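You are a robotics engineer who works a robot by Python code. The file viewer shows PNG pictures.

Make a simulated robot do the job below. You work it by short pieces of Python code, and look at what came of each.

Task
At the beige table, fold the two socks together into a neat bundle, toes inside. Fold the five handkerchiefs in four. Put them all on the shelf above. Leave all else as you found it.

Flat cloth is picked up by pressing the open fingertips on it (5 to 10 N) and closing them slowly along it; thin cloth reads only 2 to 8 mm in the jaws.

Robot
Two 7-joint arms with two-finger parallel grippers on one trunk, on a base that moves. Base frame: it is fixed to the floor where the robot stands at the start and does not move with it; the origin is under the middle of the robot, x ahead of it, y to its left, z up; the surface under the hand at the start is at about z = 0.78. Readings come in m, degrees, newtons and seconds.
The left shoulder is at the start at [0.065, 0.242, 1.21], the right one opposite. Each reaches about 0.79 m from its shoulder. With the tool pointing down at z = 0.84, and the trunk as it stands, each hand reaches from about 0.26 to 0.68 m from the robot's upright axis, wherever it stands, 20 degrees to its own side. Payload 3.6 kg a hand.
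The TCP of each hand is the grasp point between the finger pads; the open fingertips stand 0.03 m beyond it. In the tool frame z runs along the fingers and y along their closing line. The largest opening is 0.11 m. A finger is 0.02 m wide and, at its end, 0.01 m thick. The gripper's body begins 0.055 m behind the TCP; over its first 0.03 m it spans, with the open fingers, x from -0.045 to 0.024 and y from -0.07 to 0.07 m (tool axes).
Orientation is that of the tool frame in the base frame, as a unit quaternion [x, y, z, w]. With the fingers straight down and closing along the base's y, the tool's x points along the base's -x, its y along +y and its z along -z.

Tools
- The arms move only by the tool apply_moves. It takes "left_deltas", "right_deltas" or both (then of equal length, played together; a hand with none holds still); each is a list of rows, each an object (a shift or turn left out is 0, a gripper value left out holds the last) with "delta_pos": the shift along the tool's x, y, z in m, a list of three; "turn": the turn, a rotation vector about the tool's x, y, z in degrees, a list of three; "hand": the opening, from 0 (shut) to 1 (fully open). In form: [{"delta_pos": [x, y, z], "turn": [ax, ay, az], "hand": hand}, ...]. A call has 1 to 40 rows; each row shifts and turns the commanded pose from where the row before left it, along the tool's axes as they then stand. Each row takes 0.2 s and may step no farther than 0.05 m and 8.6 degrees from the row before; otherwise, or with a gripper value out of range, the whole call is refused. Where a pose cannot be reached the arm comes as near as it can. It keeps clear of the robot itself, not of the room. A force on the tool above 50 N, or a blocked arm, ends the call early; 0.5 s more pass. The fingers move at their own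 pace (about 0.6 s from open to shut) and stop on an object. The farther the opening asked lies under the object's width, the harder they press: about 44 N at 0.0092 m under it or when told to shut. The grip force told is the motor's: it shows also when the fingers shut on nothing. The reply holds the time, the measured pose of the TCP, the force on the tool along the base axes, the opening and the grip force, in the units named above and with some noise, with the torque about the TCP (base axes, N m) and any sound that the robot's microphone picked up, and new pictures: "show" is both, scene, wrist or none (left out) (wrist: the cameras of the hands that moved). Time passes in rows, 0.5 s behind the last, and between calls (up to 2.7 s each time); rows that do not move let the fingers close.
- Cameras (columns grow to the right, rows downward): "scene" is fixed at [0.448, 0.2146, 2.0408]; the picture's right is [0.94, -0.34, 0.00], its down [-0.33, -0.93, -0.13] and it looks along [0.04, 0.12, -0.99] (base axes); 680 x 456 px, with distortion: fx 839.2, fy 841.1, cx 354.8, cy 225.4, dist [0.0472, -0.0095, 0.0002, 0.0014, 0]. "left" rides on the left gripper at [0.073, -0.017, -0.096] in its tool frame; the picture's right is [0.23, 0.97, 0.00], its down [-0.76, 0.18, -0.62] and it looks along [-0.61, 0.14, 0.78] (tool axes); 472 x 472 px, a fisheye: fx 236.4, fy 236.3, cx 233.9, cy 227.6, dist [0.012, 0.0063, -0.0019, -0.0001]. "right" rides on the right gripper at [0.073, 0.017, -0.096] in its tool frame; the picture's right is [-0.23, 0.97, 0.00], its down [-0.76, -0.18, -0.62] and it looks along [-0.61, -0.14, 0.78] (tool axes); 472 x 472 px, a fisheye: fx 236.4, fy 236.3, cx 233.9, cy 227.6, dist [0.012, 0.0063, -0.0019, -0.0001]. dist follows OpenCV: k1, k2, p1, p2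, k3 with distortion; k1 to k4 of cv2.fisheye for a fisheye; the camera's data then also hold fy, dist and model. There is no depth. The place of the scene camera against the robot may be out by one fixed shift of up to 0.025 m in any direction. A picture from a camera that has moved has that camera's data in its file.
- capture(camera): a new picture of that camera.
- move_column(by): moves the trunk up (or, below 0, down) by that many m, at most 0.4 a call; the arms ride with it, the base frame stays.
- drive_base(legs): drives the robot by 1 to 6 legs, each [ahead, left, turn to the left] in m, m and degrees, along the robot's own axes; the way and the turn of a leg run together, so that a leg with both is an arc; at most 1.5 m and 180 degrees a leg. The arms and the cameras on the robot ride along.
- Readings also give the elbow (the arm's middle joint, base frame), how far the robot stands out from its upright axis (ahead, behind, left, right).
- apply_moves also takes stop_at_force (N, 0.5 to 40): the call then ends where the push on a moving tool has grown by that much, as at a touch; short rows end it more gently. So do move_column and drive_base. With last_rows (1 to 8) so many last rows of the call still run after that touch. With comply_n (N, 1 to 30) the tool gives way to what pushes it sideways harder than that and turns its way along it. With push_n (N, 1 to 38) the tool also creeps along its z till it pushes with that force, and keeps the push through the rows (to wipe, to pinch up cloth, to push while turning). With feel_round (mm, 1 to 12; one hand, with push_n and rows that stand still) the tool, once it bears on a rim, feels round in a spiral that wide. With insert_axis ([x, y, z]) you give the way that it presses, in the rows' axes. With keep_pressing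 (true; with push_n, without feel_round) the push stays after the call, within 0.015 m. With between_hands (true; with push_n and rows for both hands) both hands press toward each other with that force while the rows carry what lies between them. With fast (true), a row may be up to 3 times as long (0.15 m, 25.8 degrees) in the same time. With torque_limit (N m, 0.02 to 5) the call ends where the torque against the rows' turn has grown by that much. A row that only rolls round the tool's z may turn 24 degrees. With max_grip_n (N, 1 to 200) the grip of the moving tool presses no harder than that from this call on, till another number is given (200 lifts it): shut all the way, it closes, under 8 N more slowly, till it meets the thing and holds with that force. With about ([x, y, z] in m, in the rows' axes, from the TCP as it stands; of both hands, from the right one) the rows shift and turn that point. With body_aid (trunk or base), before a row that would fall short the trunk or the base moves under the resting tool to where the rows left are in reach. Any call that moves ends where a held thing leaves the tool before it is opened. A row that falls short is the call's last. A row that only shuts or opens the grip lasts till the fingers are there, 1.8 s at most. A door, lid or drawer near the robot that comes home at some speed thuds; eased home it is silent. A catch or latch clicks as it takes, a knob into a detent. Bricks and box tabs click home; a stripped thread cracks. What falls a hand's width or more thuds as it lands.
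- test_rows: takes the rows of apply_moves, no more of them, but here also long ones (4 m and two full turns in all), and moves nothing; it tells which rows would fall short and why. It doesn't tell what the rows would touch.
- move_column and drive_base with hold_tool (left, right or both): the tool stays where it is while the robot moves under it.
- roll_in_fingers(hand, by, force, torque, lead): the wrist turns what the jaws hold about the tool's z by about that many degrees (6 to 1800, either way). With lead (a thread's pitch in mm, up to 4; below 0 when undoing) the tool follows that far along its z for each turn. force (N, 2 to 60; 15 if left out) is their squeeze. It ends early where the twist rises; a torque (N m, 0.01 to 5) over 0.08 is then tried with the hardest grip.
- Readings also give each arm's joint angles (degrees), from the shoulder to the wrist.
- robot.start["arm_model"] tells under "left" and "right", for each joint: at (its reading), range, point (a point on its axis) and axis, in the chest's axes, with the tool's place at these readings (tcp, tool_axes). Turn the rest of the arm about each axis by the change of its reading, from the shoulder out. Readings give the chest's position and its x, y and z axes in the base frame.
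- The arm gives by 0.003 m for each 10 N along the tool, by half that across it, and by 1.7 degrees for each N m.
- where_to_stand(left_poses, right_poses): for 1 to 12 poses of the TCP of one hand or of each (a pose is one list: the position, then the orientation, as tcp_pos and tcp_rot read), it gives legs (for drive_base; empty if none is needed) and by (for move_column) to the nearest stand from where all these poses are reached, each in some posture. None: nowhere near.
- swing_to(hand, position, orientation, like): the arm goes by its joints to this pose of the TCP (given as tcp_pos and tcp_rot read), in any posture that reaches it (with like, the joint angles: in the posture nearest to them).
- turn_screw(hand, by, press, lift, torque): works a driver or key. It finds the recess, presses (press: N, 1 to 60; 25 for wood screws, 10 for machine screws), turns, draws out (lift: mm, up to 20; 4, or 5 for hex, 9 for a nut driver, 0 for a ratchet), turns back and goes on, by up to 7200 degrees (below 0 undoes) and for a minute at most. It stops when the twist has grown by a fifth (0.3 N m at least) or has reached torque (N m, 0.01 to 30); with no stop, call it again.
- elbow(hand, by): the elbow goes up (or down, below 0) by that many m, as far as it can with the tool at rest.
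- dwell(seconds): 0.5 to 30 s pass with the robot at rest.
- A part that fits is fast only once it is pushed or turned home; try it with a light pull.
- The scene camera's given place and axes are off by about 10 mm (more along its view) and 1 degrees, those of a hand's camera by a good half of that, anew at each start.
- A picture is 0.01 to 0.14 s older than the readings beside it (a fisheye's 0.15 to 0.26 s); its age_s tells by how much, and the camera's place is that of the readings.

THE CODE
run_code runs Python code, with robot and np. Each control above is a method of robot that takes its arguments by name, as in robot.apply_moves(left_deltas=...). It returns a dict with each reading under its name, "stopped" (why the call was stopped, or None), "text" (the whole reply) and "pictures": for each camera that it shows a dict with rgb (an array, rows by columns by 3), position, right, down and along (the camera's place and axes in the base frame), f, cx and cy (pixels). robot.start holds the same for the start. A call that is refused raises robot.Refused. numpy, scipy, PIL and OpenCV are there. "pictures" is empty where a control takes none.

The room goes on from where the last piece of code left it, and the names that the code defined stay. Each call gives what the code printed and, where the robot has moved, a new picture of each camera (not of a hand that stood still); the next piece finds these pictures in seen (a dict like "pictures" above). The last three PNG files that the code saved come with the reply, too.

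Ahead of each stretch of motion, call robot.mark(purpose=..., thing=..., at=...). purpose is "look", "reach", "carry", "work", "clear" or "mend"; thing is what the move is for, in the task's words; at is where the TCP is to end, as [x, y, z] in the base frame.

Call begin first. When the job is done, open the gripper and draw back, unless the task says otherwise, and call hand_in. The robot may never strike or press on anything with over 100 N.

Request:
begin()

```text
The code runs in /workdir/runs/start0.
time: 0.0
left_tcp_pos: [0.387, 0.4068, 0.9767]
left_tcp_rot: [0.0, 1.0, 0.001, 0.002]
left_force: [0.0, 0.0, 0.0]
left_ft_torque: [0.0, 0.0, 0.0]
left_width: 0.11
left_grasp_force: 0.0
left_joint angles: [37.7, 76.6, -31.6, 117.2, 118.2, -116.3, 72.5]
left_elbow: [0.1311, 0.5422, 1.148]
right_tcp_pos: [0.4093, 0.0242, 1.0123]
right_tcp_rot: [0.001, 1.0, -0.003, -0.002]
right_force: [0.0, 0.0, 0.0]
right_ft_torque: [0.0, 0.0, 0.0]
right_width: 0.11
right_grasp_force: 0.1
right_joint angles: [104.9, 8.4, -99.7, 98.6, -113.0, 96.9, -120.4]
right_elbow: [0.376, -0.259, 1.2469]
trunk travel left (down, up): [-0.326, 0.437]
robot x, y, heading: [-0.0011, -0.0014, 0.0]
stands out: [0.47, 0.27, 0.61, 0.31]
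chest position: [0.0457, 0.0002, 1.2125]
chest axes: [[0.9921, 0.0, -0.1255], [0.0, 1.0, -0.0002], [0.1255, 0.0002, 0.9921]]
at 0 s; pictures: scene, right, left
```

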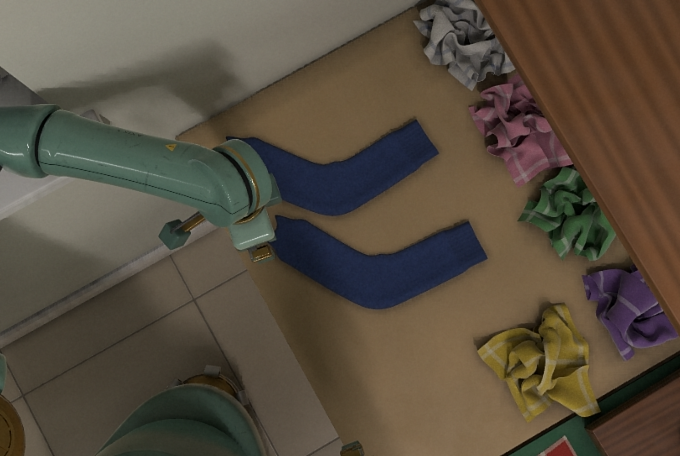

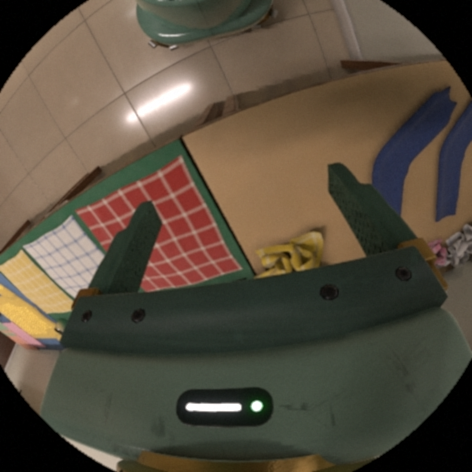

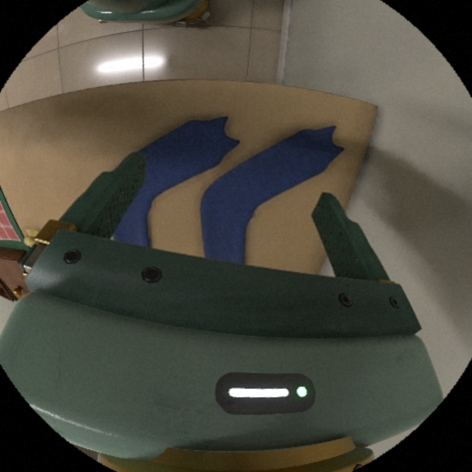

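```python
import cv2, os
from PIL import Image
s=robot.start
print(s.keys())
for k,v in s['pictures'].items():
    print(k,{a:(b if a!='rgb' else b.shape) for a,b in v.items()})
print(s['arm_model'])
print(s['text'])
im=Image.fromarray(s['pictures']['scene']['rgb']).resize((1360*1,912),Image.LANCZOS); im.save('scene0.png')
print(os.getcwd())
print([m for m in dir(robot) if not m.startswith('_')])
```

```text
dict_keys(['stopped', 'text', 'time', 'left_tcp_pos', 'left_tcp_rot', 'left_force', 'left_ft_torque', 'left_width', 'left_grasp_force', 'left_joint angles', 'left_elbow', 'right_tcp_pos', 'right_tcp_rot', 'right_force', 'right_ft_torque', 'right_width', 'right_grasp_force', 'right_joint angles', 'right_elbow', 'trunk travel left (down, up)', 'robot x, y, heading', 'stands out', 'chest position', 'chest axes', 'pictures', 'arm_model'])
scene {'position': array([0.448 , 0.2146, 2.0408]), 'right': array([ 0.9422, -0.335 ,  0.    ]), 'down': array([-0.3322, -0.9343, -0.1294]), 'along': array([ 0.0434,  0.122 , -0.9916]), 'f': 839.2, 'cx': 354.8, 'cy': 225.4, 'fy': 841.1, 'dist': array([ 0.0472, -0.0095,  0.0002,  0.0014,  0.    ]), 'model': 'radial', 'age_s': 0.101, 'rgb': (456, 680, 3)}
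right {'position': array([0.3369, 0.0413, 1.1084]), 'right': array([ 0.2283,  0.9736, -0.0071]), 'down': array([ 0.7635, -0.1745,  0.6218]), 'along': array([ 0.6041, -0.1473, -0.7832]), 'f': 236.4, 'cx': 233.9, 'cy': 227.6, 'fy': 236.3, 'dist': array([ 0.012 ,  0.0063, -0.0019, -0.0001]), 'model': 'fisheye', 'age_s': 0.205, 'rgb': (472, 472, 3)}
left {'position': array([0.3135, 0.39  , 1.0718]), 'right': array([-2.267e-01,  9.739e-01,  6.000e-04]), 'down': array([0.7592, 0.1763, 0.6265]), 'along': array([ 0.6101,  0.1426, -0.7794]), 'f': 236.4, 'cx': 233.9, 'cy': 227.6, 'fy': 236.3, 'dist': array([ 0.012 ,  0.0063, -0.0019, -0.0001]), 'model': 'fisheye', 'age_s': 0.232, 'rgb': (472, 472, 3)}
{'left': {'at': [37.72, 76.6, -31.64, 117.15, 118.15, -116.31, 72.45], 'range': [[-66.0, 170.0], [-23.0, 147.0], [-147.0, 147.0], [2.0, 144.0], [-164.0, 164.0], [-164.0, 164.0], [-172.0, 172.0]], 'point': [[0.0194, 0.1734, 0.0002], [0.0194, 0.2415, 0.0003], [0.0327, 0.3325, -0.0169], [0.0924, 0.5414, -0.0534], [0.184, 0.5142, -0.0393], [0.3431, 0.406, -0.0024], [0.3503, 0.4061, -0.0569]], 'axis': [[0.0, -1.0, -0.0002], [0.7907, -0.0001, 0.6122], [-0.1419, -0.9728, 0.1831], [0.0922, -0.1972, -0.976], [-0.8122, 0.5522, -0.1883], [-0.8837, -0.2618, 0.3879], [-0.1301, -0.0021, 0.9915]], 'slides': [False, False, False, False, False, False, False], 'tcp': [0.3678, 0.4064, -0.1908], 'tool_axes': [[-0.9915, 0.0004, -0.1301], [0.0001, 1.0, 0.0022], [0.1301, 0.0021, -0.9915]]}, 'right': {'at': [104.87, 8.4, -99.72, 98.6, -112.96, 96.9, -120.38], 'range': [[-66.0, 170.0], [-23.0, 147.0], [-147.0, 147.0], [2.0, 144.0], [-164.0, 164.0], [-164.0, 164.0], [-172.0, 172.0]], 'point': [[0.0194, -0.1739, 0.0002], [0.0194, -0.242, 0.0002], [0.1089, -0.2556, 0.024], [0.323, -0.2591, 0.0758], [0.3548, -0.1682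, 0.0676], [0.3622, 0.0249, 0.0358], [0.3689, 0.0245, -0.0188]], 'axis': [[0.0, -1.0, -0.0002], [0.2571, 0.0002, -0.9664], [0.956, -0.1462, 0.2543], [-0.2295, 0.1669, 0.9589], [0.0375, 0.986, -0.1626], [-0.6792, 0.4357, -0.5906], [0.1228, -0.0059, -0.9924]], 'slides': [False, False, False, False, False, False, False], 'tcp': [0.3855, 0.0237, -0.1528], 'tool_axes': [[-0.9924, 0.0011, -0.1228], [0.0018, 1.0, -0.0057], [0.1228, -0.0059, -0.9924]]}}
time: 0.0
left_tcp_pos: [0.387, 0.4068, 0.9767]
left_tcp_rot: [0.0, 1.0, 0.001, 0.002]
left_force: [0.0, 0.0, 0.0]
left_ft_torque: [0.0, 0.0, 0.0]
left_width: 0.11
left_grasp_force: 0.0
left_joint angles: [37.7, 76.6, -31.6, 117.2, 118.2, -116.3, 72.5]
left_elbow: [0.1311, 0.5422, 1.148]
right_tcp_pos: [0.4093, 0.0242, 1.0123]
right_tcp_rot: [0.001, 1.0, -0.003, -0.002]
right_force: [0.0, 0.0, 0.0]
right_ft_torque: [0.0, 0.0, 0.0]
right_width: 0.11
right_grasp_force: 0.1
right_joint angles: [104.9, 8.4, -99.7, 98.6, -113.0, 96.9, -120.4]
right_elbow: [0.376, -0.259, 1.2469]
trunk travel left (down, up): [-0.326, 0.437]
robot x, y, heading: [-0.0011, -0.0014, 0.0]
stands out: [0.47, 0.27, 0.61, 0.31]
chest position: [0.0457, 0.0002, 1.2125]
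chest axes: [[0.9921, 0.0, -0.1255], [0.0, 1.0, -0.0002], [0.1255, 0.0002, 0.9921]]
/workdir/runs/start0
['Refused', 'start']
at 0 s; pictures: scene0.png
```

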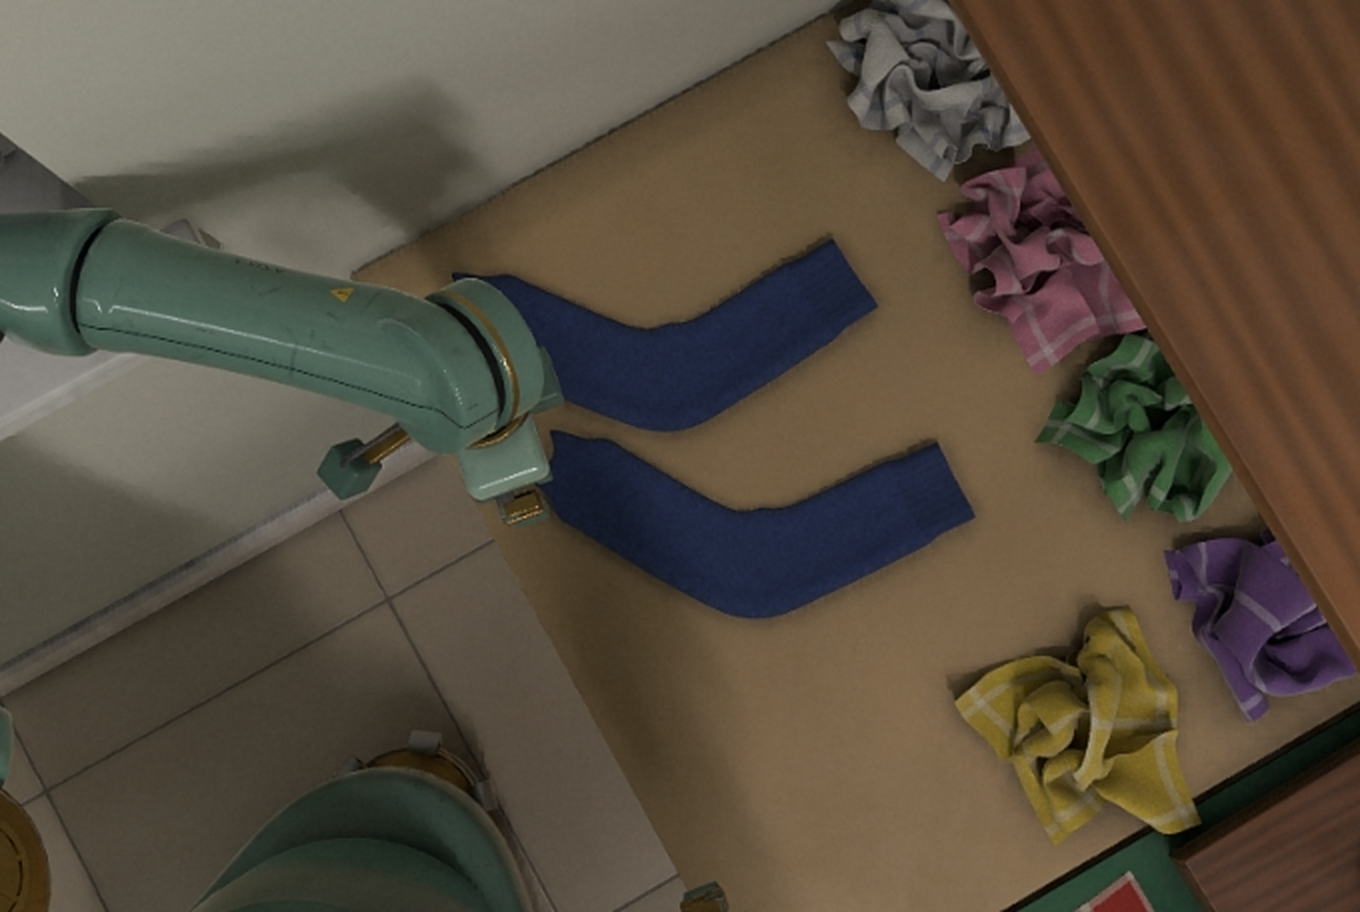

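```python
from scipy.spatial.transform import Rotation as Rot
def cam_R(c): return np.stack([c['right'],c['down'],c['along']],1)
def project(c,P):
    P=np.asarray(P,float); sh=P.shape[:-1]
    q=(P.reshape(-1,3)-c['position'])@cam_R(c)
    d=c['dist']
    if c['model']=='fisheye':
        r=np.hypot(q[:,0],q[:,1]); th=np.arctan2(r,q[:,2])
        thd=th*(1+d[0]*th**2+d[1]*th**4+d[2]*th**6+d[3]*th**8)
        u=c['f']*thd*q[:,0]/np.maximum(r,1e-9)+c['cx']; v=c['fy']*thd*q[:,1]/np.maximum(r,1e-9)+c['cy']
    else:
        x=q[:,0]/q[:,2]; y=q[:,1]/q[:,2]; r2=x*x+y*y
        k=1+d[0]*r2+d[1]*r2**2+d[4]*r2**3
        u=c['f']*(x*k+2*d[2]*x*y+d[3]*(r2+2*x*x))+c['cx']; v=c['fy']*(y*k+d[2]*(r2+2*y*y)+2*d[3]*x*y)+c['cy']
    return np.stack([u,v],-1).reshape(sh+(2,))
def ray(c,uv):
    uv=np.asarray(uv,float).reshape(-1,2)
    K=np.array([[c['f'],0,c['cx']],[0,c['fy'],c['cy']],[0,0,1]])
    if c['model']=='fisheye':
        x=(uv[:,0]-c['cx'])/c['f']; y=(uv[:,1]-c['cy'])/c['fy']; thd=np.hypot(x,y); th=thd.copy(); d=c['dist']
        for _ in range(20): th=thd/(1+d[0]*th**2+d[1]*th**4+d[2]*th**6+d[3]*th**8)
        s_=np.sin(th)/np.maximum(thd,1e-9)
        q=np.stack([x*s_,y*s_,np.cos(th)],1)
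    else:
        p=cv2.undistortPoints(uv.reshape(-1,1,2),K,np.array(c['dist'])).reshape(-1,2)
        q=np.c_[p,np.ones(len(p))]
    r=q@cam_R(c).T
    return r/np.linalg.norm(r,axis=1,keepdims=True)
def onz(c,uv,z):
    r=ray(c,uv); t=(z-c['position'][2])/r[:,2]
    out=c['position']+r*t[:,None]
    return out[0] if np.ndim(uv)==1 else out
def tri(obs):
    A=np.zeros((3,3)); b=np.zeros(3); rs=[]
    for c,uv in obs:
        r=ray(c,uv)[0]; M=np.eye(3)-np.outer(r,r); A+=M; b+=M@c['position']; rs.append((M,c['position']))
    p=np.linalg.solve(A,b)
    return p,[float(np.linalg.norm(M@(p-o))) for M,o in rs]
def ortho(c,z=0.78,xr=(0.2,1.0),yr=(-0.2,0.75),res=0.001,grid=0.05,gain=1.0,marks=None,name=None):
    # up = +x, left = +y
    xs=np.arange(xr[1],xr[0],-res); ys=np.arange(yr[1],yr[0],-res)
    X,Y=np.meshgrid(xs,ys,indexing='ij')
    P=np.stack([X,Y,np.full_like(X,z)],-1)
    uv=project(c,P).astype(np.float32)
    img=cv2.remap(c['rgb'],uv[...,0],uv[...,1],cv2.INTER_CUBIC)
    img=np.clip(img.astype(float)*gain,0,255).astype(np.uint8)
    if grid:
        ov=img.copy()
        for x in np.arange(np.ceil(xr[0]/grid)*grid,xr[1],grid):
            r=int(round((xr[1]-x)/res)); cv2.line(ov,(0,r),(img.shape[1],r),(255,255,255),1)
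        for y in np.arange(np.ceil(yr[0]/grid)*grid,yr[1],grid):
            q=int(round((yr[1]-y)/res)); cv2.line(ov,(q,0),(q,img.shape[0]),(255,255,255),1)
        img=cv2.addWeighted(ov,0.22,img,0.78,0)
        for x in np.arange(np.ceil(xr[0]/grid)*grid,xr[1],grid):
            r=int(round((xr[1]-x)/res)); cv2.putText(img,'%.2f'%x,(2,r-2),cv2.FONT_HERSHEY_SIMPLEX,0.4,(255,255,0),1,cv2.LINE_AA)
        for y in np.arange(np.ceil(yr[0]/grid)*grid,yr[1],grid):
            q=int(round((yr[1]-y)/res)); cv2.putText(img,'%.2f'%y,(q-14,12),cv2.FONT_HERSHEY_SIMPLEX,0.4,(0,255,255),1,cv2.LINE_AA)
    for m in (marks or []):
        cv2.drawMarker(img,(int(round((yr[1]-m[1])/res)),int(round((xr[1]-m[0])/res))),(255,0,0),cv2.MARKER_CROSS,10,1)
    if name: Image.fromarray(img).save(name)
    return img
P0=s['pictures']
ortho(P0['scene'],gain=1.5,name='o_scene.png')
ortho(P0['left'],gain=1.3,name='o_left.png')
ortho(P0['right'],gain=1.3,yr=(-0.5,0.75),name='o_right.png');
```

```text
at 0 s; pictures: o_scene.png, o_left.png, o_right.png
```

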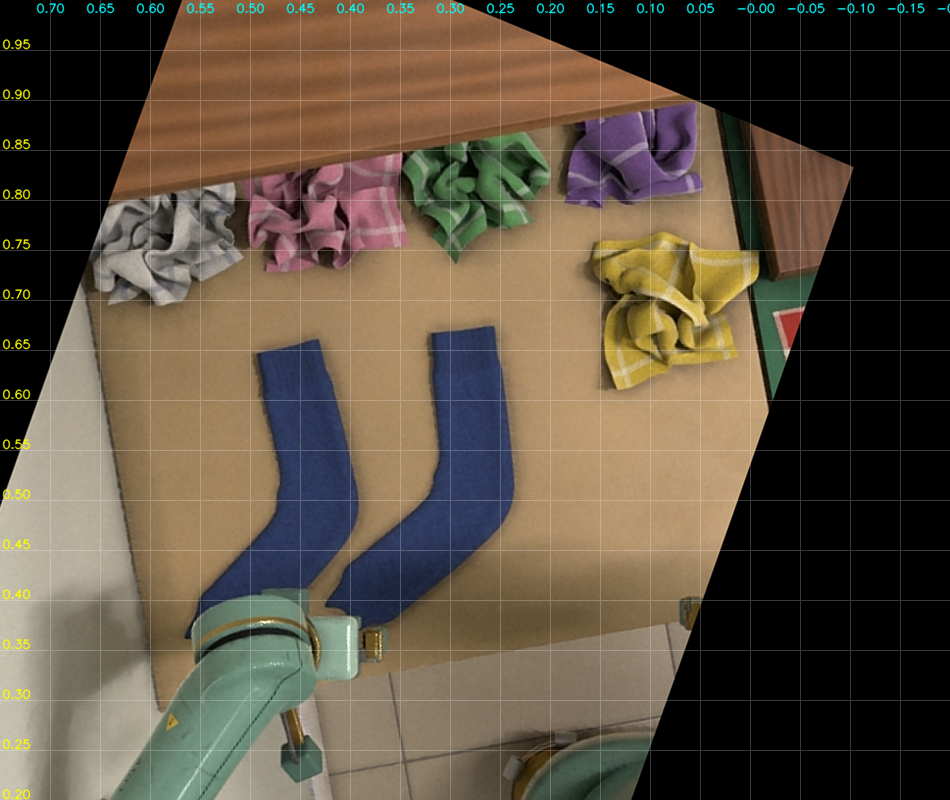

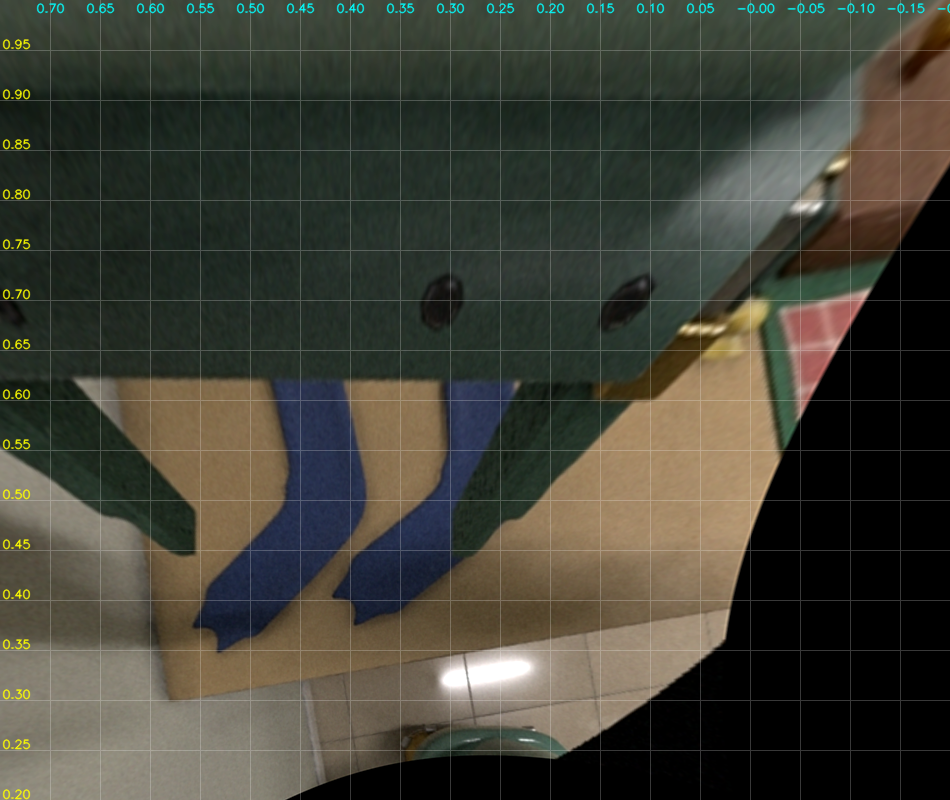

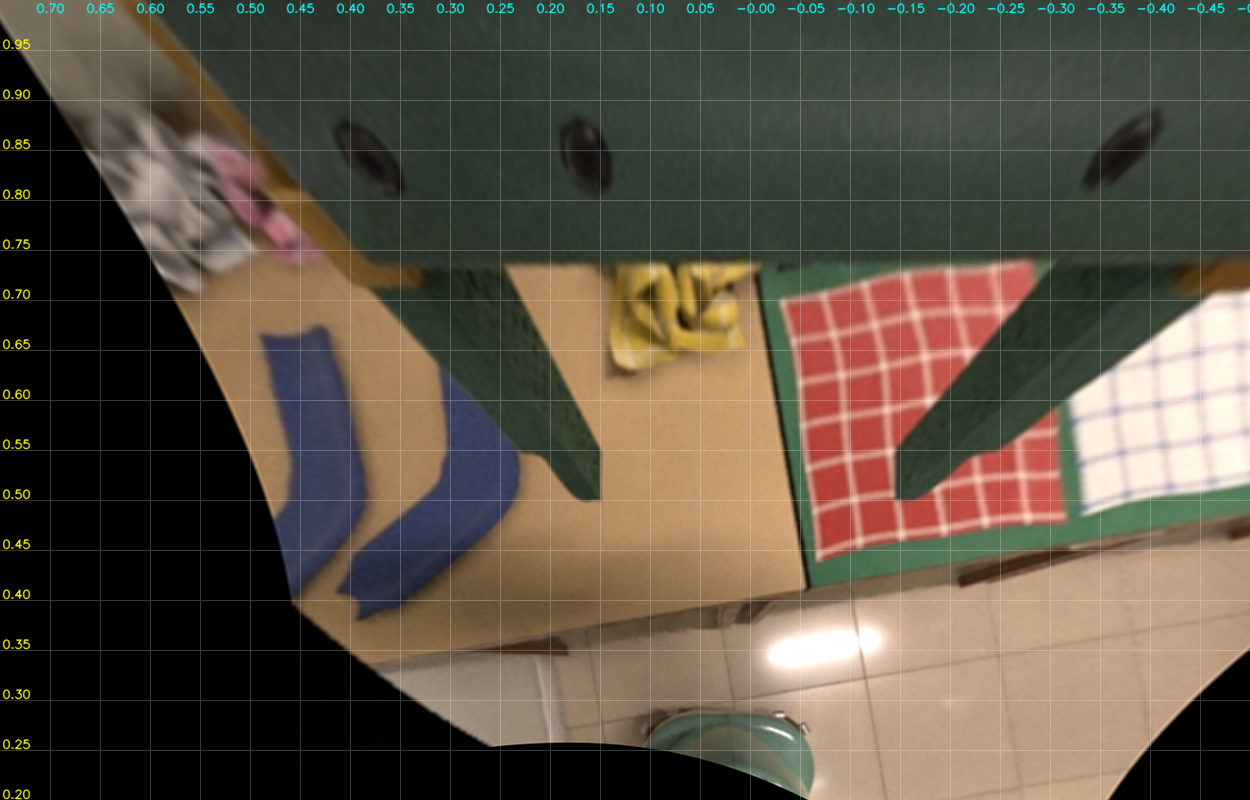

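```python
import time
sc=P0['scene']
print('baseboard floor', onz(sc,[(5,346),(100,293),(215,229)],0.0))
print('table left edge', onz(sc,[(177,136),(300,68),(415,7)],0.78))
print('table front', onz(sc,[(247,265),(300,365),(338,437)],0.78))
print('table right', onz(sc,[(503,455),(590,405),(678,354)],0.78))
print('shelf front', onz(sc,[(476,0),(570,160),(678,335)],0.78))
def zoom(c,box,k=4,gain=1.0,name='z.png'):
    x0,y0,x1,y1=box
    im=np.clip(c['rgb'][y0:y1,x0:x1].astype(float)*gain,0,255).astype(np.uint8)
    im=cv2.resize(im,None,fx=k,fy=k,interpolation=cv2.INTER_CUBIC)
    if name: Image.fromarray(im).save(name)
    return im
zoom(sc,(0,0,300,400),3,1.6,'z1.png')
zoom(P0['right'],(0,0,472,472),2.5,1.4,'z2.png')
zoom(P0['left'],(0,0,472,472),2.5,1.4,'z3.png');
```

```text
baseboard floor [[-0.3478746   0.472739    0.        ]
 [-0.09854906  0.51724626  0.        ]
 [ 0.21169334  0.57206073  0.        ]]
table left edge [[0.29243113 0.59106192 0.78      ]
 [0.50533112 0.62959981 0.78      ]
 [0.70674795 0.66183491 0.78      ]]
table front [[0.33019449 0.36758285 0.78      ]
 [0.35697008 0.2009224  0.78      ]
 [0.37559587 0.08456561 0.78      ]]
table right [[ 0.59359863 -0.01925169  0.78      ]
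 [ 0.73891409  0.00499357  0.78      ]
 [ 0.88755716  0.03083876  0.78      ]]
shelf front [[0.80021228 0.64028561 0.78      ]
 [0.84578556 0.35440164 0.78      ]
 [0.8982395  0.05637954 0.78      ]]
at 0 s; pictures: z1.png, z2.png, z3.png
```

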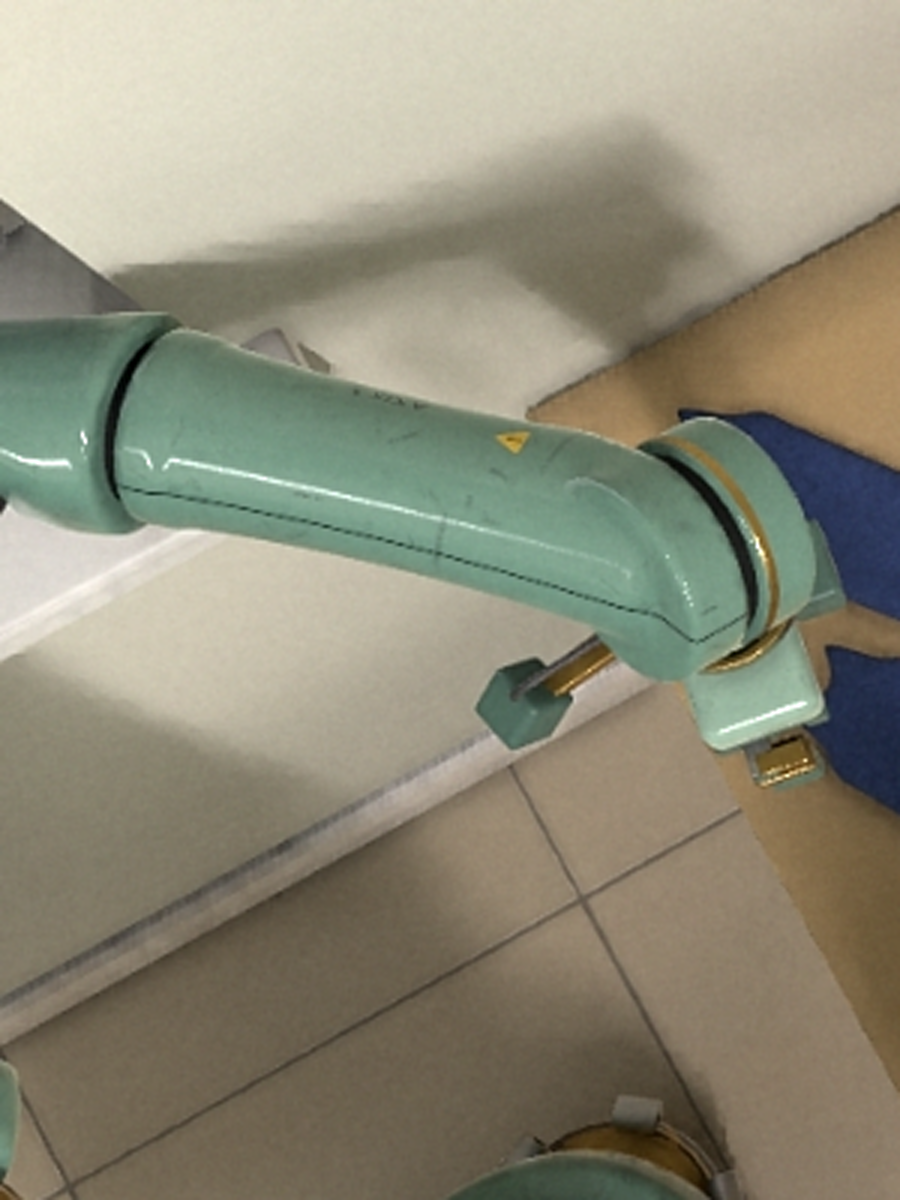

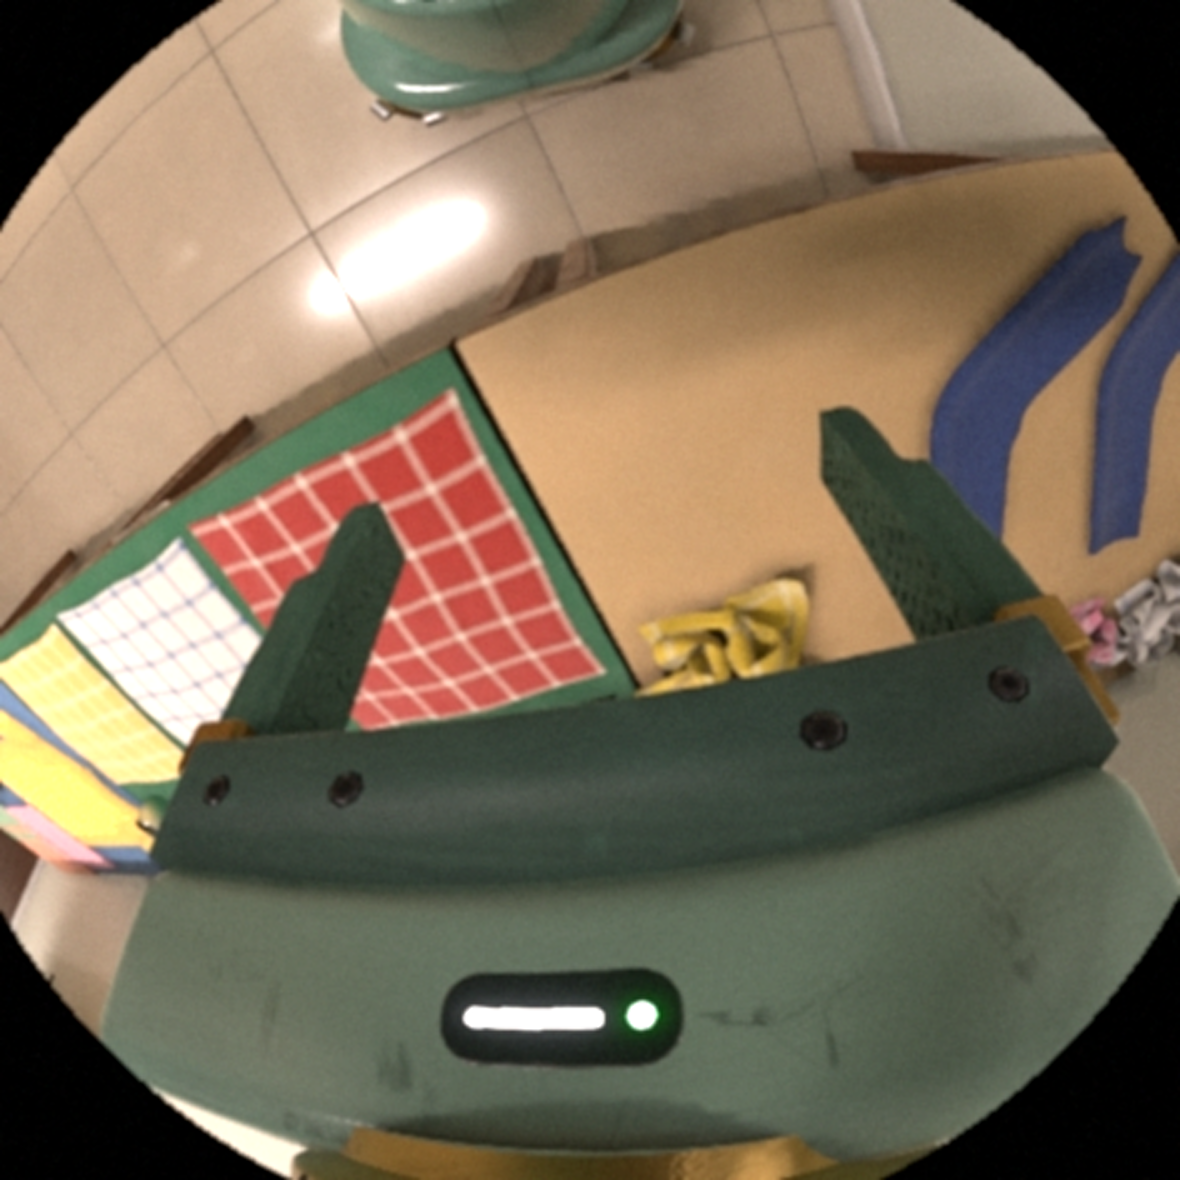

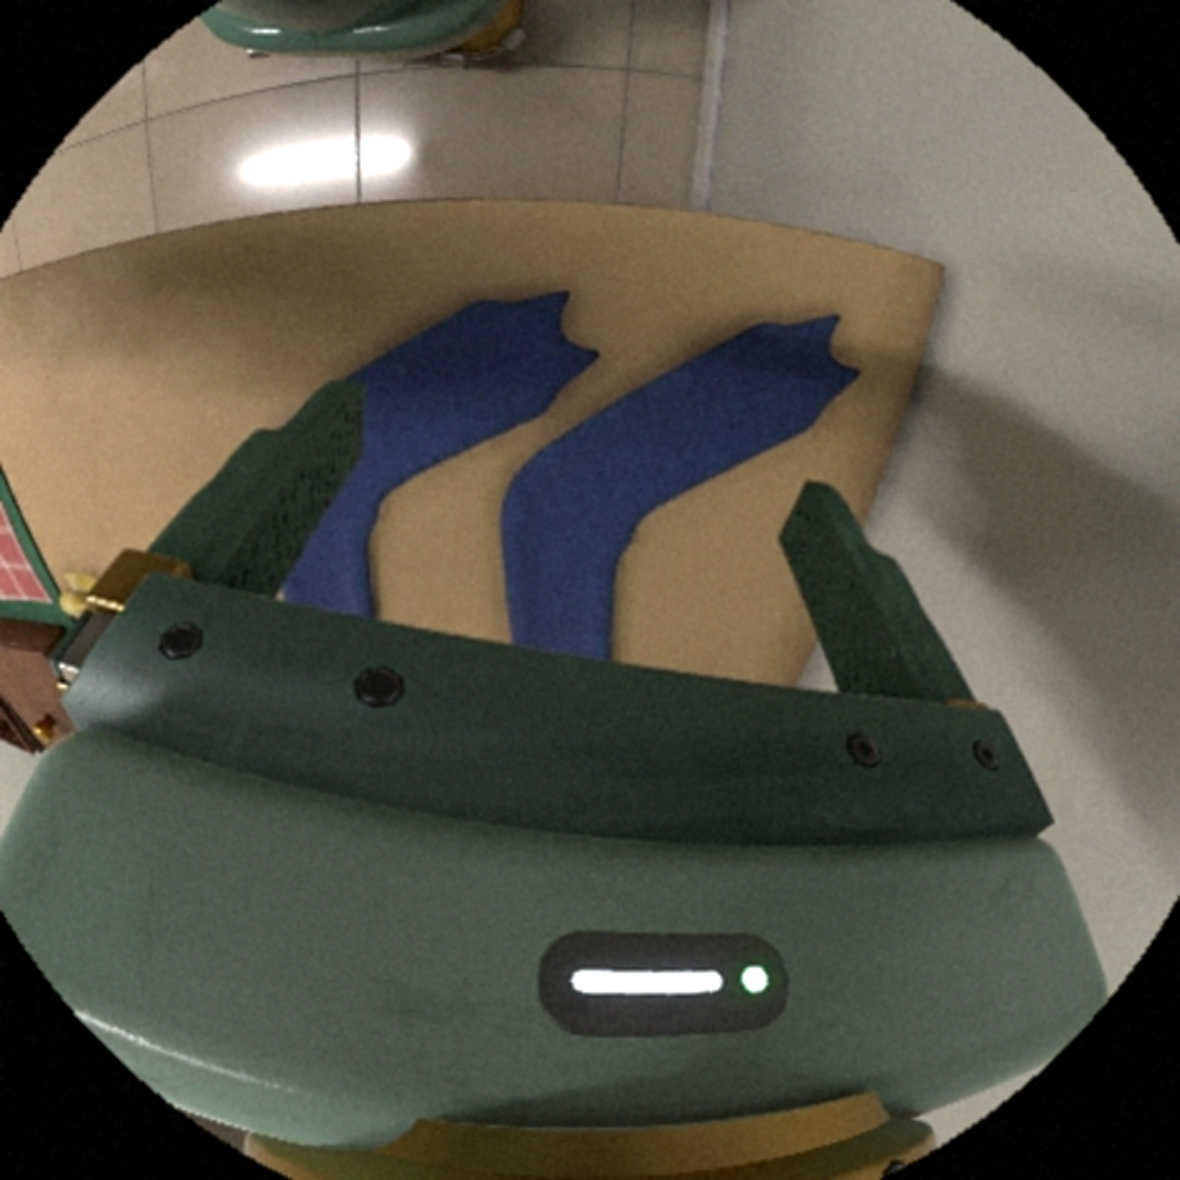

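```python
TH=np.radians(9.8)
eu=np.array([np.cos(TH),np.sin(TH),0]); ev=np.array([-np.sin(TH),np.cos(TH),0]); ez=np.array([0,0,1.])
def onplane(c,uv,p0,n):
    r=ray(c,uv); t=((p0-c['position'])@n)/(r@n); return c['position']+r*t[:,None]
w0=np.array([0.29,0.60,0.78])
print(onplane(sc,[(0,67),(55,107),(93,110),(110,122),(100,116),(0,217),(70,178)],w0,ev))
r=robot.test_rows(left_deltas=[{'delta_pos':[0,-0.1,0]}])
print(r)
r=robot.where_to_stand(left_poses=[[0.8,0.55,0.82,0,1,0,0]])
print(r)
```

```text
[[0.20243728 0.58487529 1.22129877]
 [0.20390242 0.58512837 1.07086646]
 [0.23155829 0.58990536 1.00754496]
 [0.23429758 0.59037852 0.94251169]
 [0.23156588 0.58990668 0.97846594]
 [0.01445102 0.55240443 0.81112897]
 [0.12920157 0.57222529 0.81714629]]
{'stopped': None, 'text': 'every row is in reach', 'every row is in reach': '', 'pictures': {}}
{'stopped': None, 'text': 'legs: [[0.225, 0.225, 0.0], [0.0, 0.0, -15.0]]\nby: -0.1', 'legs': [[0.225, 0.225, 0.0], [0.0, 0.0, -15.0]], 'by': -0.1, 'pictures': {}}
at 0 s; pictures: scene
```

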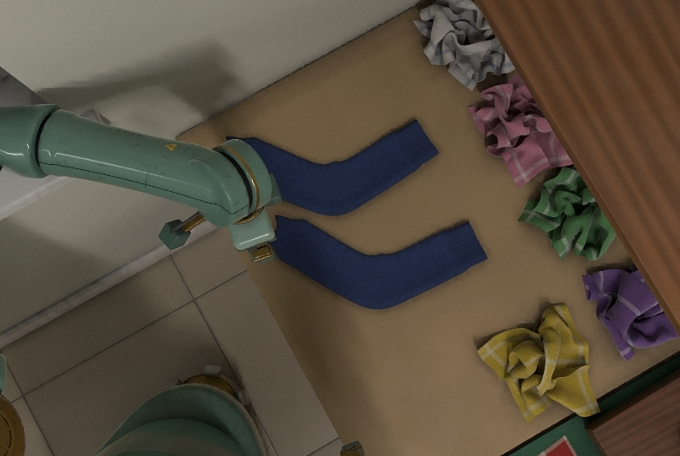

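```python
AM=s['arm_model']
ST=dict(s)   # latest readings
def chest(st=None):
    st=st or ST
    return np.array(st['chest position']),np.array(st['chest axes']).T
def rodr(a,t):
    K=np.array([[0,-a[2],a[1]],[a[2],0,-a[0]],[-a[1],a[0],0]])
    return np.eye(3)+np.sin(t)*K+(1-np.cos(t))*K@K
_A={h:dict(at=np.array(AM[h]['at']),pt=np.array(AM[h]['point']),ax=np.array([np.array(a)/np.linalg.norm(a) for a in AM[h]['axis']]),tcp=np.array(AM[h]['tcp']),R=Rot.from_matrix(np.array(AM[h]['tool_axes']).T).as_matrix(),rng=np.array(AM[h]['range'])) for h in ('left','right')}
def fk(h,q,ch=None):
    A=_A[h]; cp,cR=ch or chest()
    R=cR.copy(); t=cp.copy(); pts=[];axs=[]
    for i in range(7):
        pts.append(R@A['pt'][i]+t); axs.append(R@A['ax'][i])
        Ri=rodr(A['ax'][i],np.radians(q[i]-A['at'][i]))
        t=t+R@(A['pt'][i]-Ri@A['pt'][i]); R=R@Ri
    return R@A['tcp']+t,R@A['R'],np.array(pts),np.array(axs)
def ik(h,p,R,q0,ch=None,qpref=None,it=60,wn=0.0):
    q=np.array(q0,float); rng=_A[h]['rng']
    for k in range(it):
        pp,RR,pts,axs=fk(h,q,ch)
        e=np.r_[p-pp,0.3*Rot.from_matrix(R@RR.T).as_rotvec()]
        if np.linalg.norm(e)<2e-4 and (wn==0 or k>15): break
        J=np.r_[np.cross(axs,pp-pts).T,0.3*axs.T]
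        Jp=J.T@np.linalg.inv(J@J.T+1e-4*np.eye(6))
        dq=Jp@e
        if wn and qpref is not None: dq+=(np.eye(7)-Jp@J)@np.radians(qpref-q)*wn
        m=np.abs(dq).max()
        if m>0.25: dq*=0.25/m
        q=np.clip(q+np.degrees(dq),rng[:,0]+1,rng[:,1]-1)
    pp,RR,pts,axs=fk(h,q,ch)
    return q,np.linalg.norm(p-pp),np.degrees(Rot.from_matrix(R@RR.T).magnitude()),pts
for h in ('left','right'):
    p,R,pts,axs=fk(h,s[h+'_joint angles']); print(p,s[h+'_tcp_pos']);print(pts.round(3)); 
    print(np.linalg.norm(pts[3]-pts[1]),np.linalg.norm(pts[5]-pts[3]),np.linalg.norm(p-pts[5]))
O=np.array([0.407,-0.054,0.0])
def T(u,v,z=0.): return O+u*eu+v*ev+z*ez
def toT(p):
    p=np.asarray(p,float); d=p-O; return np.stack([d@eu,d@ev,d@ez],-1)
print(toT([0,0,0]),toT(sc['position']),toT([0.297,0.585,0]),toT([0.203,0.585,1.1]))
print(toT(onz(sc,[(476,0),(570,160),(678,335)],0.78)))
print(toT(onz(sc,[(247,265),(300,365),(338,437),(177,136),(415,7),(503,455),(678,354)],0.78)))
```

```text
[0.38653384 0.40619907 0.97710688] [0.387, 0.4068, 0.9767]
[[0.065 0.174 1.21 ]
 [0.065 0.242 1.21 ]
 [0.076 0.333 1.192]
 [0.131 0.542 1.148]
 [0.223 0.514 1.15 ]
 [0.386 0.406 1.167]
 [0.386 0.406 1.112]]
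0.3132951523981973 0.289454231056583 0.19001386434786952
[0.40921034 0.02395073 1.01281052] [0.4093, 0.0242, 1.0123]
[[ 0.065 -0.174  1.21 ]
 [ 0.065 -0.242  1.21 ]
 [ 0.157 -0.255  1.223]
 [ 0.376 -0.259  1.247]
 [ 0.406 -0.168  1.235]
 [ 0.41   0.025  1.203]
 [ 0.409  0.025  1.148]]
0.31333960013874834 0.2894705594043022 0.19003880642038837
[-0.3918697   0.12248729  0.        ] [0.08612    0.25770197 2.0408    ] [3.69001134e-04 6.48398692e-01 0.00000000e+00] [-0.09225934  0.66439838  1.1       ]
[[0.50564849 0.61722605 0.78      ]
 [0.5018966  0.32775673 0.78      ]
 [0.50285893 0.02515525 0.78      ]]
[[-0.00392735  0.4285041   0.78      ]
 [-0.00590967  0.25971811  0.78      ]
 [-0.0073607   0.14188893  0.78      ]
 [-0.0031014   0.65514982  0.78      ]
 [ 0.4172159   0.65436943  0.78      ]
 [ 0.18979025  0.0024804   0.78      ]
 [ 0.48798518  0.00180539  0.78      ]]
at 0 s; pictures: none, as the robot has not moved
```

```python
from scipy.interpolate import PchipInterpolator, CubicSpline
from scipy.spatial.transform import Slerp, RotationSpline
RT=np.stack([eu,ev,ez],1)
ZT=0.78
def ori(yaw=0,tilt=0,az=None):
    # table frame: yaw 0 -> closing along v, camera toward the robot; fingers lean toward azimuth az
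    if az is None: az=yaw
    R=Rot.from_euler('z',TH+np.radians(yaw)).as_matrix()@np.diag([-1.,1,-1])
    a=TH+np.radians(az)
    return Rot.from_rotvec(np.radians(tilt)*np.array([np.sin(a),-np.cos(a),0])).as_matrix()@R
def pose(h):
    return np.array(ST[h+'_tcp_pos']),Rot.from_quat(ST[h+'_tcp_rot']).as_matrix()
def tipT(h):
    p,R=pose(h); return toT(p+0.03*R[:,2])
def W(u,v,z,R,hand=None):
    # waypoint by fingertip place in table frame (z above the table)
    return (T(u,v,ZT+z)-0.03*R[:,2],R,hand)
GRIP={'left':1.0,'right':1.0}
def dense(h,wps,start=None):
    p0,R0=start or pose(h)
    P=[p0];Rs=[R0];G=[GRIP[h]]
    for p,R,g in wps:
        P.append(np.array(p));Rs.append(R);G.append(G[-1] if g is None else g)
    return np.array(P),Rot.from_matrix(np.array(Rs)),np.array(G)
def plan(left=None,right=None,step=0.035,astep=7.0,nmin=2,ease=True,start=None):
    hs={h:dense(h,w,(start or {}).get(h)) for h,w in (('left',left),('right',right)) if w}
    def seglen(d):
        P,R,G=d
        return np.maximum(np.maximum(np.linalg.norm(np.diff(P+0.03*R.as_matrix()[:,:,2],axis=0),axis=1)/step,np.degrees((R[:-1].inv()*R[1:]).magnitude())/astep),0.05)
    L={h:seglen(d) for h,d in hs.items()}
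    if len(hs)==2 and len(L['left'])==len(L['right']):
        m=np.maximum(L['left'],L['right']); L={h:m for h in L}
    tot=max(l.sum() for l in L.values())
    n=max(nmin,int(np.ceil(tot+(1.5 if ease else 0))))
    while True:
        if ease and n>=4:
            w=np.ones(n); w[0]=w[-1]=0.4
            if n>=6: w[1]=w[-2]=0.8
        else: w=np.ones(n)
        ss=np.r_[0,np.cumsum(w)/w.sum()]; ss[-1]=1
        out={};ok=True
        for h,(P,R,G) in hs.items():
            k=np.r_[0,np.cumsum(L[h])/L[h].sum()]; k[-1]=1
            tip=P+0.03*R.as_matrix()[:,:,2]
            tt=PchipInterpolator(k,tip@RT)(ss)@RT.T
            rv=(R*R[0].inv()).as_rotvec()
            RR=(Rot.from_rotvec(PchipInterpolator(k,rv)(ss))*R[0]).as_matrix()
            pp=tt-0.03*RR[:,:,2]
            gg=np.interp(ss,k,G)
            rows=[]
            for i in range(n):
                dp=RR[i].T@(pp[i+1]-pp[i]); dr=np.degrees(Rot.from_matrix(RR[i].T@RR[i+1]).as_rotvec())
                if np.linalg.norm(dp)>0.049 or np.linalg.norm(dr)>8.5: ok=False
                row={'delta_pos':[float(x) for x in dp],'turn':[float(x) for x in dr]}
                if np.ptp(G)>1e-6: row['hand']=float(np.clip(gg[i+1],0,1))
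                rows.append(row)
            out[h]=dict(rows=rows,p=pp,R=RR,g=gg)
        if ok: return out
        n+=1
VW=0.66
SHELF=dict(u0=0.36,z0=1.0,z1=1.3,v0=0.0)
def body_pts(h,q,ch=None,g=1.0):
    p,R,pts,axs=fk(h,q,ch)
    S=[]
    for t in np.linspace(0.3,1,4): S.append((pts[1]+(pts[3]-pts[1])*t,0.065,'upper'))
    for t in np.linspace(0.2,1,5): S.append((pts[3]+(pts[5]-pts[3])*t,0.05,'fore'))
    S.append((pts[6],0.048,'wrist')); S.append((p-0.1*R[:,2],0.04,'wrist'))
    for y in (-0.055,0.055):
        for x in (-0.03,0.01): S.append((p+R@np.array([x,y,-0.072]),0.018,'body'))
    S.append((p+R@np.array([0.08,-0.017 if h=='left' else 0.017,-0.105]),0.025,'cam'))
    return S,pts
def clear(h,q,ch=None):
    S,pts=body_pts(h,q,ch)
    res={'wall':(9,''),'shelf':(9,''),'table':(9,'')}
    for c,r,nm in S:
        t=toT(c)
        d={'wall':VW-t[1]-r}
        e=np.array([max(SHELF['u0']-t[0],0),max(SHELF['v0']-t[1],0),max(SHELF['z0']-t[2],t[2]-SHELF['z1'],0)])
        d['shelf']=np.linalg.norm(e)-r
        d['table']=np.hypot(max(-t[0],0),max(t[2]-ZT,0))-r
        for k in d:
            if d[k]<res[k][0]: res[k]=(round(float(d[k]),3),nm)
    return res,toT(pts[3])
def sim(pl,q0=None,ch=None,verbose=True):
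    outq={}
    for h,d in pl.items():
        q=np.array((q0 or {}).get(h,ST[h+'_joint angles']),float); worst={};me=0
        for p,R in zip(d['p'],d['R']):
            q,e,ea,pts=ik(h,p,R,q,ch); me=max(me,e+ea*0.002)
            c,el=clear(h,q,ch)
            for k in c:
                if k not in worst or c[k][0]<worst[k][0]: worst[k]=c[k]
        outq[h]=q
        if verbose: print(h,'n',len(d['rows']),'err %.4f'%me,'q',q.round(0),'elbowT',el.round(3),worst)
    return outq
def upd(r,show=True):
    for k,v in r.items():
        if k not in('pictures','text'): ST[k]=v
    if show: rep(r)
    return r
def rep(r=None):
    if r is not None and r.get('stopped'): print('STOPPED:',r['stopped'])
    if r is not None:
        for l in r['text'].split('\n'):
            if not l.startswith(('left_','right_','time','trunk','robot x','stands','chest')): print('  |',l)
    for h in ('left','right'):
        t=tipT(h); t[2]-=ZT
        print(h,'tip',t.round(4),'w',ST[h+'_width'],'F',ST[h+'_force'],'elbowT',toT(ST[h+'_elbow']).round(3),'q',np.round(ST[h+'_joint angles']).astype(int).tolist())
def test(pl):
    n=max(len(d['rows']) for d in pl.values())
    if n>40: print('more than 40 rows')
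    print('test:',robot.test_rows(**{h+'_deltas':d['rows'][:40] for h,d in pl.items()})['text'])
def go(pl,quiet=False,**kw):
    n=max(len(d['rows']) for d in pl.values())
    for i in range(0,n,40):
        r=robot.apply_moves(**{h+'_deltas':d['rows'][i:i+40] for h,d in pl.items()},**kw)
        upd(r,False)
        if r['stopped']: break
    for h,d in pl.items(): GRIP[h]=float(d['g'][-1])
    if not quiet or r['stopped']: rep(r)
    return r
def mark(purpose,thing,at): robot.mark(purpose=purpose,thing=thing,at=[float(x) for x in at])
SC_OFF=np.array([0.011,-0.009,0.0])
def fixcam(c):
    c=dict(c)
    if c['model']!='fisheye': c['position']=np.array(c['position'])+SC_OFF
    return c
def top(c,ur=(-0.03,0.55),vr=(-0.03,0.68),z=0.0,res=0.001,grid=0.05,gain=1.5,marks=None,name='top.png',fix=True):
    if fix: c=fixcam(c)
    us=np.arange(ur[1],ur[0],-res); vs=np.arange(vr[1],vr[0],-res)
    U,V=np.meshgrid(us,vs,indexing='ij')
    P=O+U[...,None]*eu+V[...,None]*ev+(ZT+z)*ez
    uv=project(c,P).astype(np.float32)
    img=cv2.remap(c['rgb'],uv[...,0],uv[...,1],cv2.INTER_CUBIC)
    img=np.clip(img.astype(float)*gain,0,255).astype(np.uint8)
    if grid:
        ov=img.copy(); gu=np.arange(np.ceil(ur[0]/grid-1e-9)*grid,ur[1],grid); gv=np.arange(np.ceil(vr[0]/grid-1e-9)*grid,vr[1],grid)
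        for x in gu: r=int(round((ur[1]-x)/res)); cv2.line(ov,(0,r),(img.shape[1],r),(255,255,255),1)
        for y in gv: q=int(round((vr[1]-y)/res)); cv2.line(ov,(q,0),(q,img.shape[0]),(255,255,255),1)
        img=cv2.addWeighted(ov,0.18,img,0.82,0)
        for x in gu: r=int(round((ur[1]-x)/res)); cv2.putText(img,'%.2f'%x,(2,r-2),cv2.FONT_HERSHEY_SIMPLEX,0.4,(255,255,0),1,cv2.LINE_AA)
        for y in gv: q=int(round((vr[1]-y)/res)); cv2.putText(img,'%.2f'%y,(q-14,12),cv2.FONT_HERSHEY_SIMPLEX,0.4,(0,255,255),1,cv2.LINE_AA)
    for m in (marks if marks is not None else []):
        cv2.drawMarker(img,(int(round((vr[1]-m[1])/res)),int(round((ur[1]-m[0])/res))),(255,0,0),cv2.MARKER_CROSS,10,1)
    if name: Image.fromarray(img).save(name)
    return img
def cap(name):
    r=robot.capture(camera=name); return r['pictures'][name]
def avg(name,n=4):
    cs=[cap(name) for _ in range(n)]; c=dict(cs[-1]); c['rgb']=np.mean([x['rgb'].astype(float) for x in cs],0).round().astype(np.uint8); return c
top(sc,res=0.0007);
# elbow circle of the left arm
p,R=pose('left'); q=np.array(ST['left_joint angles'])
for i in range(10):
    pp,RR,pts,axs=fk('left',q); J=np.r_[np.cross(axs,pp-pts).T,axs.T]; nv=np.linalg.svd(J)[2][-1]
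    if fk('left',q+nv)[2][3][2]>pts[3][2]: nv=-nv
    q,e,ea,pts=ik('left',p,R,q+nv*15); print(q.round(0),round(e,4),clear('left',q))
```

```text
[  31.   73.  -22.  117.  119. -123.   75.] 0.0 ({'wall': (-0.034, 'upper'), 'shelf': (0.245, 'body'), 'table': (0.251, 'body')}, array([-0.17175005,  0.62881496,  1.12675927]))
[  26.   68.  -14.  117.  122. -132.   79.] 0.0 ({'wall': (-0.025, 'upper'), 'shelf': (0.245, 'body'), 'table': (0.251, 'body')}, array([-0.1722831 ,  0.62036733,  1.10191382]))
[  23.   63.   -8.  117.  125. -142.   85.] 0.0001 ({'wall': (-0.014, 'upper'), 'shelf': (0.245, 'body'), 'table': (0.251, 'body')}, array([-0.17186191,  0.60889846,  1.07714485]))
[  23.   58.   -4.  117.  130. -153.   91.] 0.0001 ({'wall': (-0.002, 'upper'), 'shelf': (0.245, 'body'), 'table': (0.251, 'body')}, array([-0.17066846,  0.5968865 ,  1.05687322]))
[  22.   55.   -1.  117.  137. -163.   99.] 0.0001 ({'wall': (0.008, 'upper'), 'shelf': (0.245, 'body'), 'table': (0.248, 'upper')}, array([-0.16934883,  0.58714662,  1.04310572]))
[  22.   55.   -1.  117.  137. -163.   99.] 0.0001 ({'wall': (0.008, 'upper'), 'shelf': (0.245, 'body'), 'table': (0.248, 'upper')}, array([-0.16927272,  0.58694526,  1.04287337]))
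[  22.   55.   -1.  117.  137. -163.   99.] 0.0001 ({'wall': (0.008, 'upper'), 'shelf': (0.245, 'body'), 'table': (0.248, 'upper')}, array([-0.16927266,  0.58694485,  1.04287283]))
[  22.   55.   -1.  117.  137. -163.   99.] 0.0001 ({'wall': (0.008, 'upper'), 'shelf': (0.245, 'body'), 'table': (0.248, 'upper')}, array([-0.16927266,  0.58694485,  1.04287283]))
[  22.   55.   -1.  117.  137. -163.   99.] 0.0001 ({'wall': (0.008, 'upper'), 'shelf': (0.245, 'body'), 'table': (0.248, 'upper')}, array([-0.16927266,  0.58694485,  1.04287283]))
[  22.   55.   -1.  117.  137. -163.   99.] 0.0001 ({'wall': (0.008, 'upper'), 'shelf': (0.245, 'body'), 'table': (0.248, 'upper')}, array([-0.16927266,  0.58694485,  1.04287283]))
at 0 s; pictures: top.png
```

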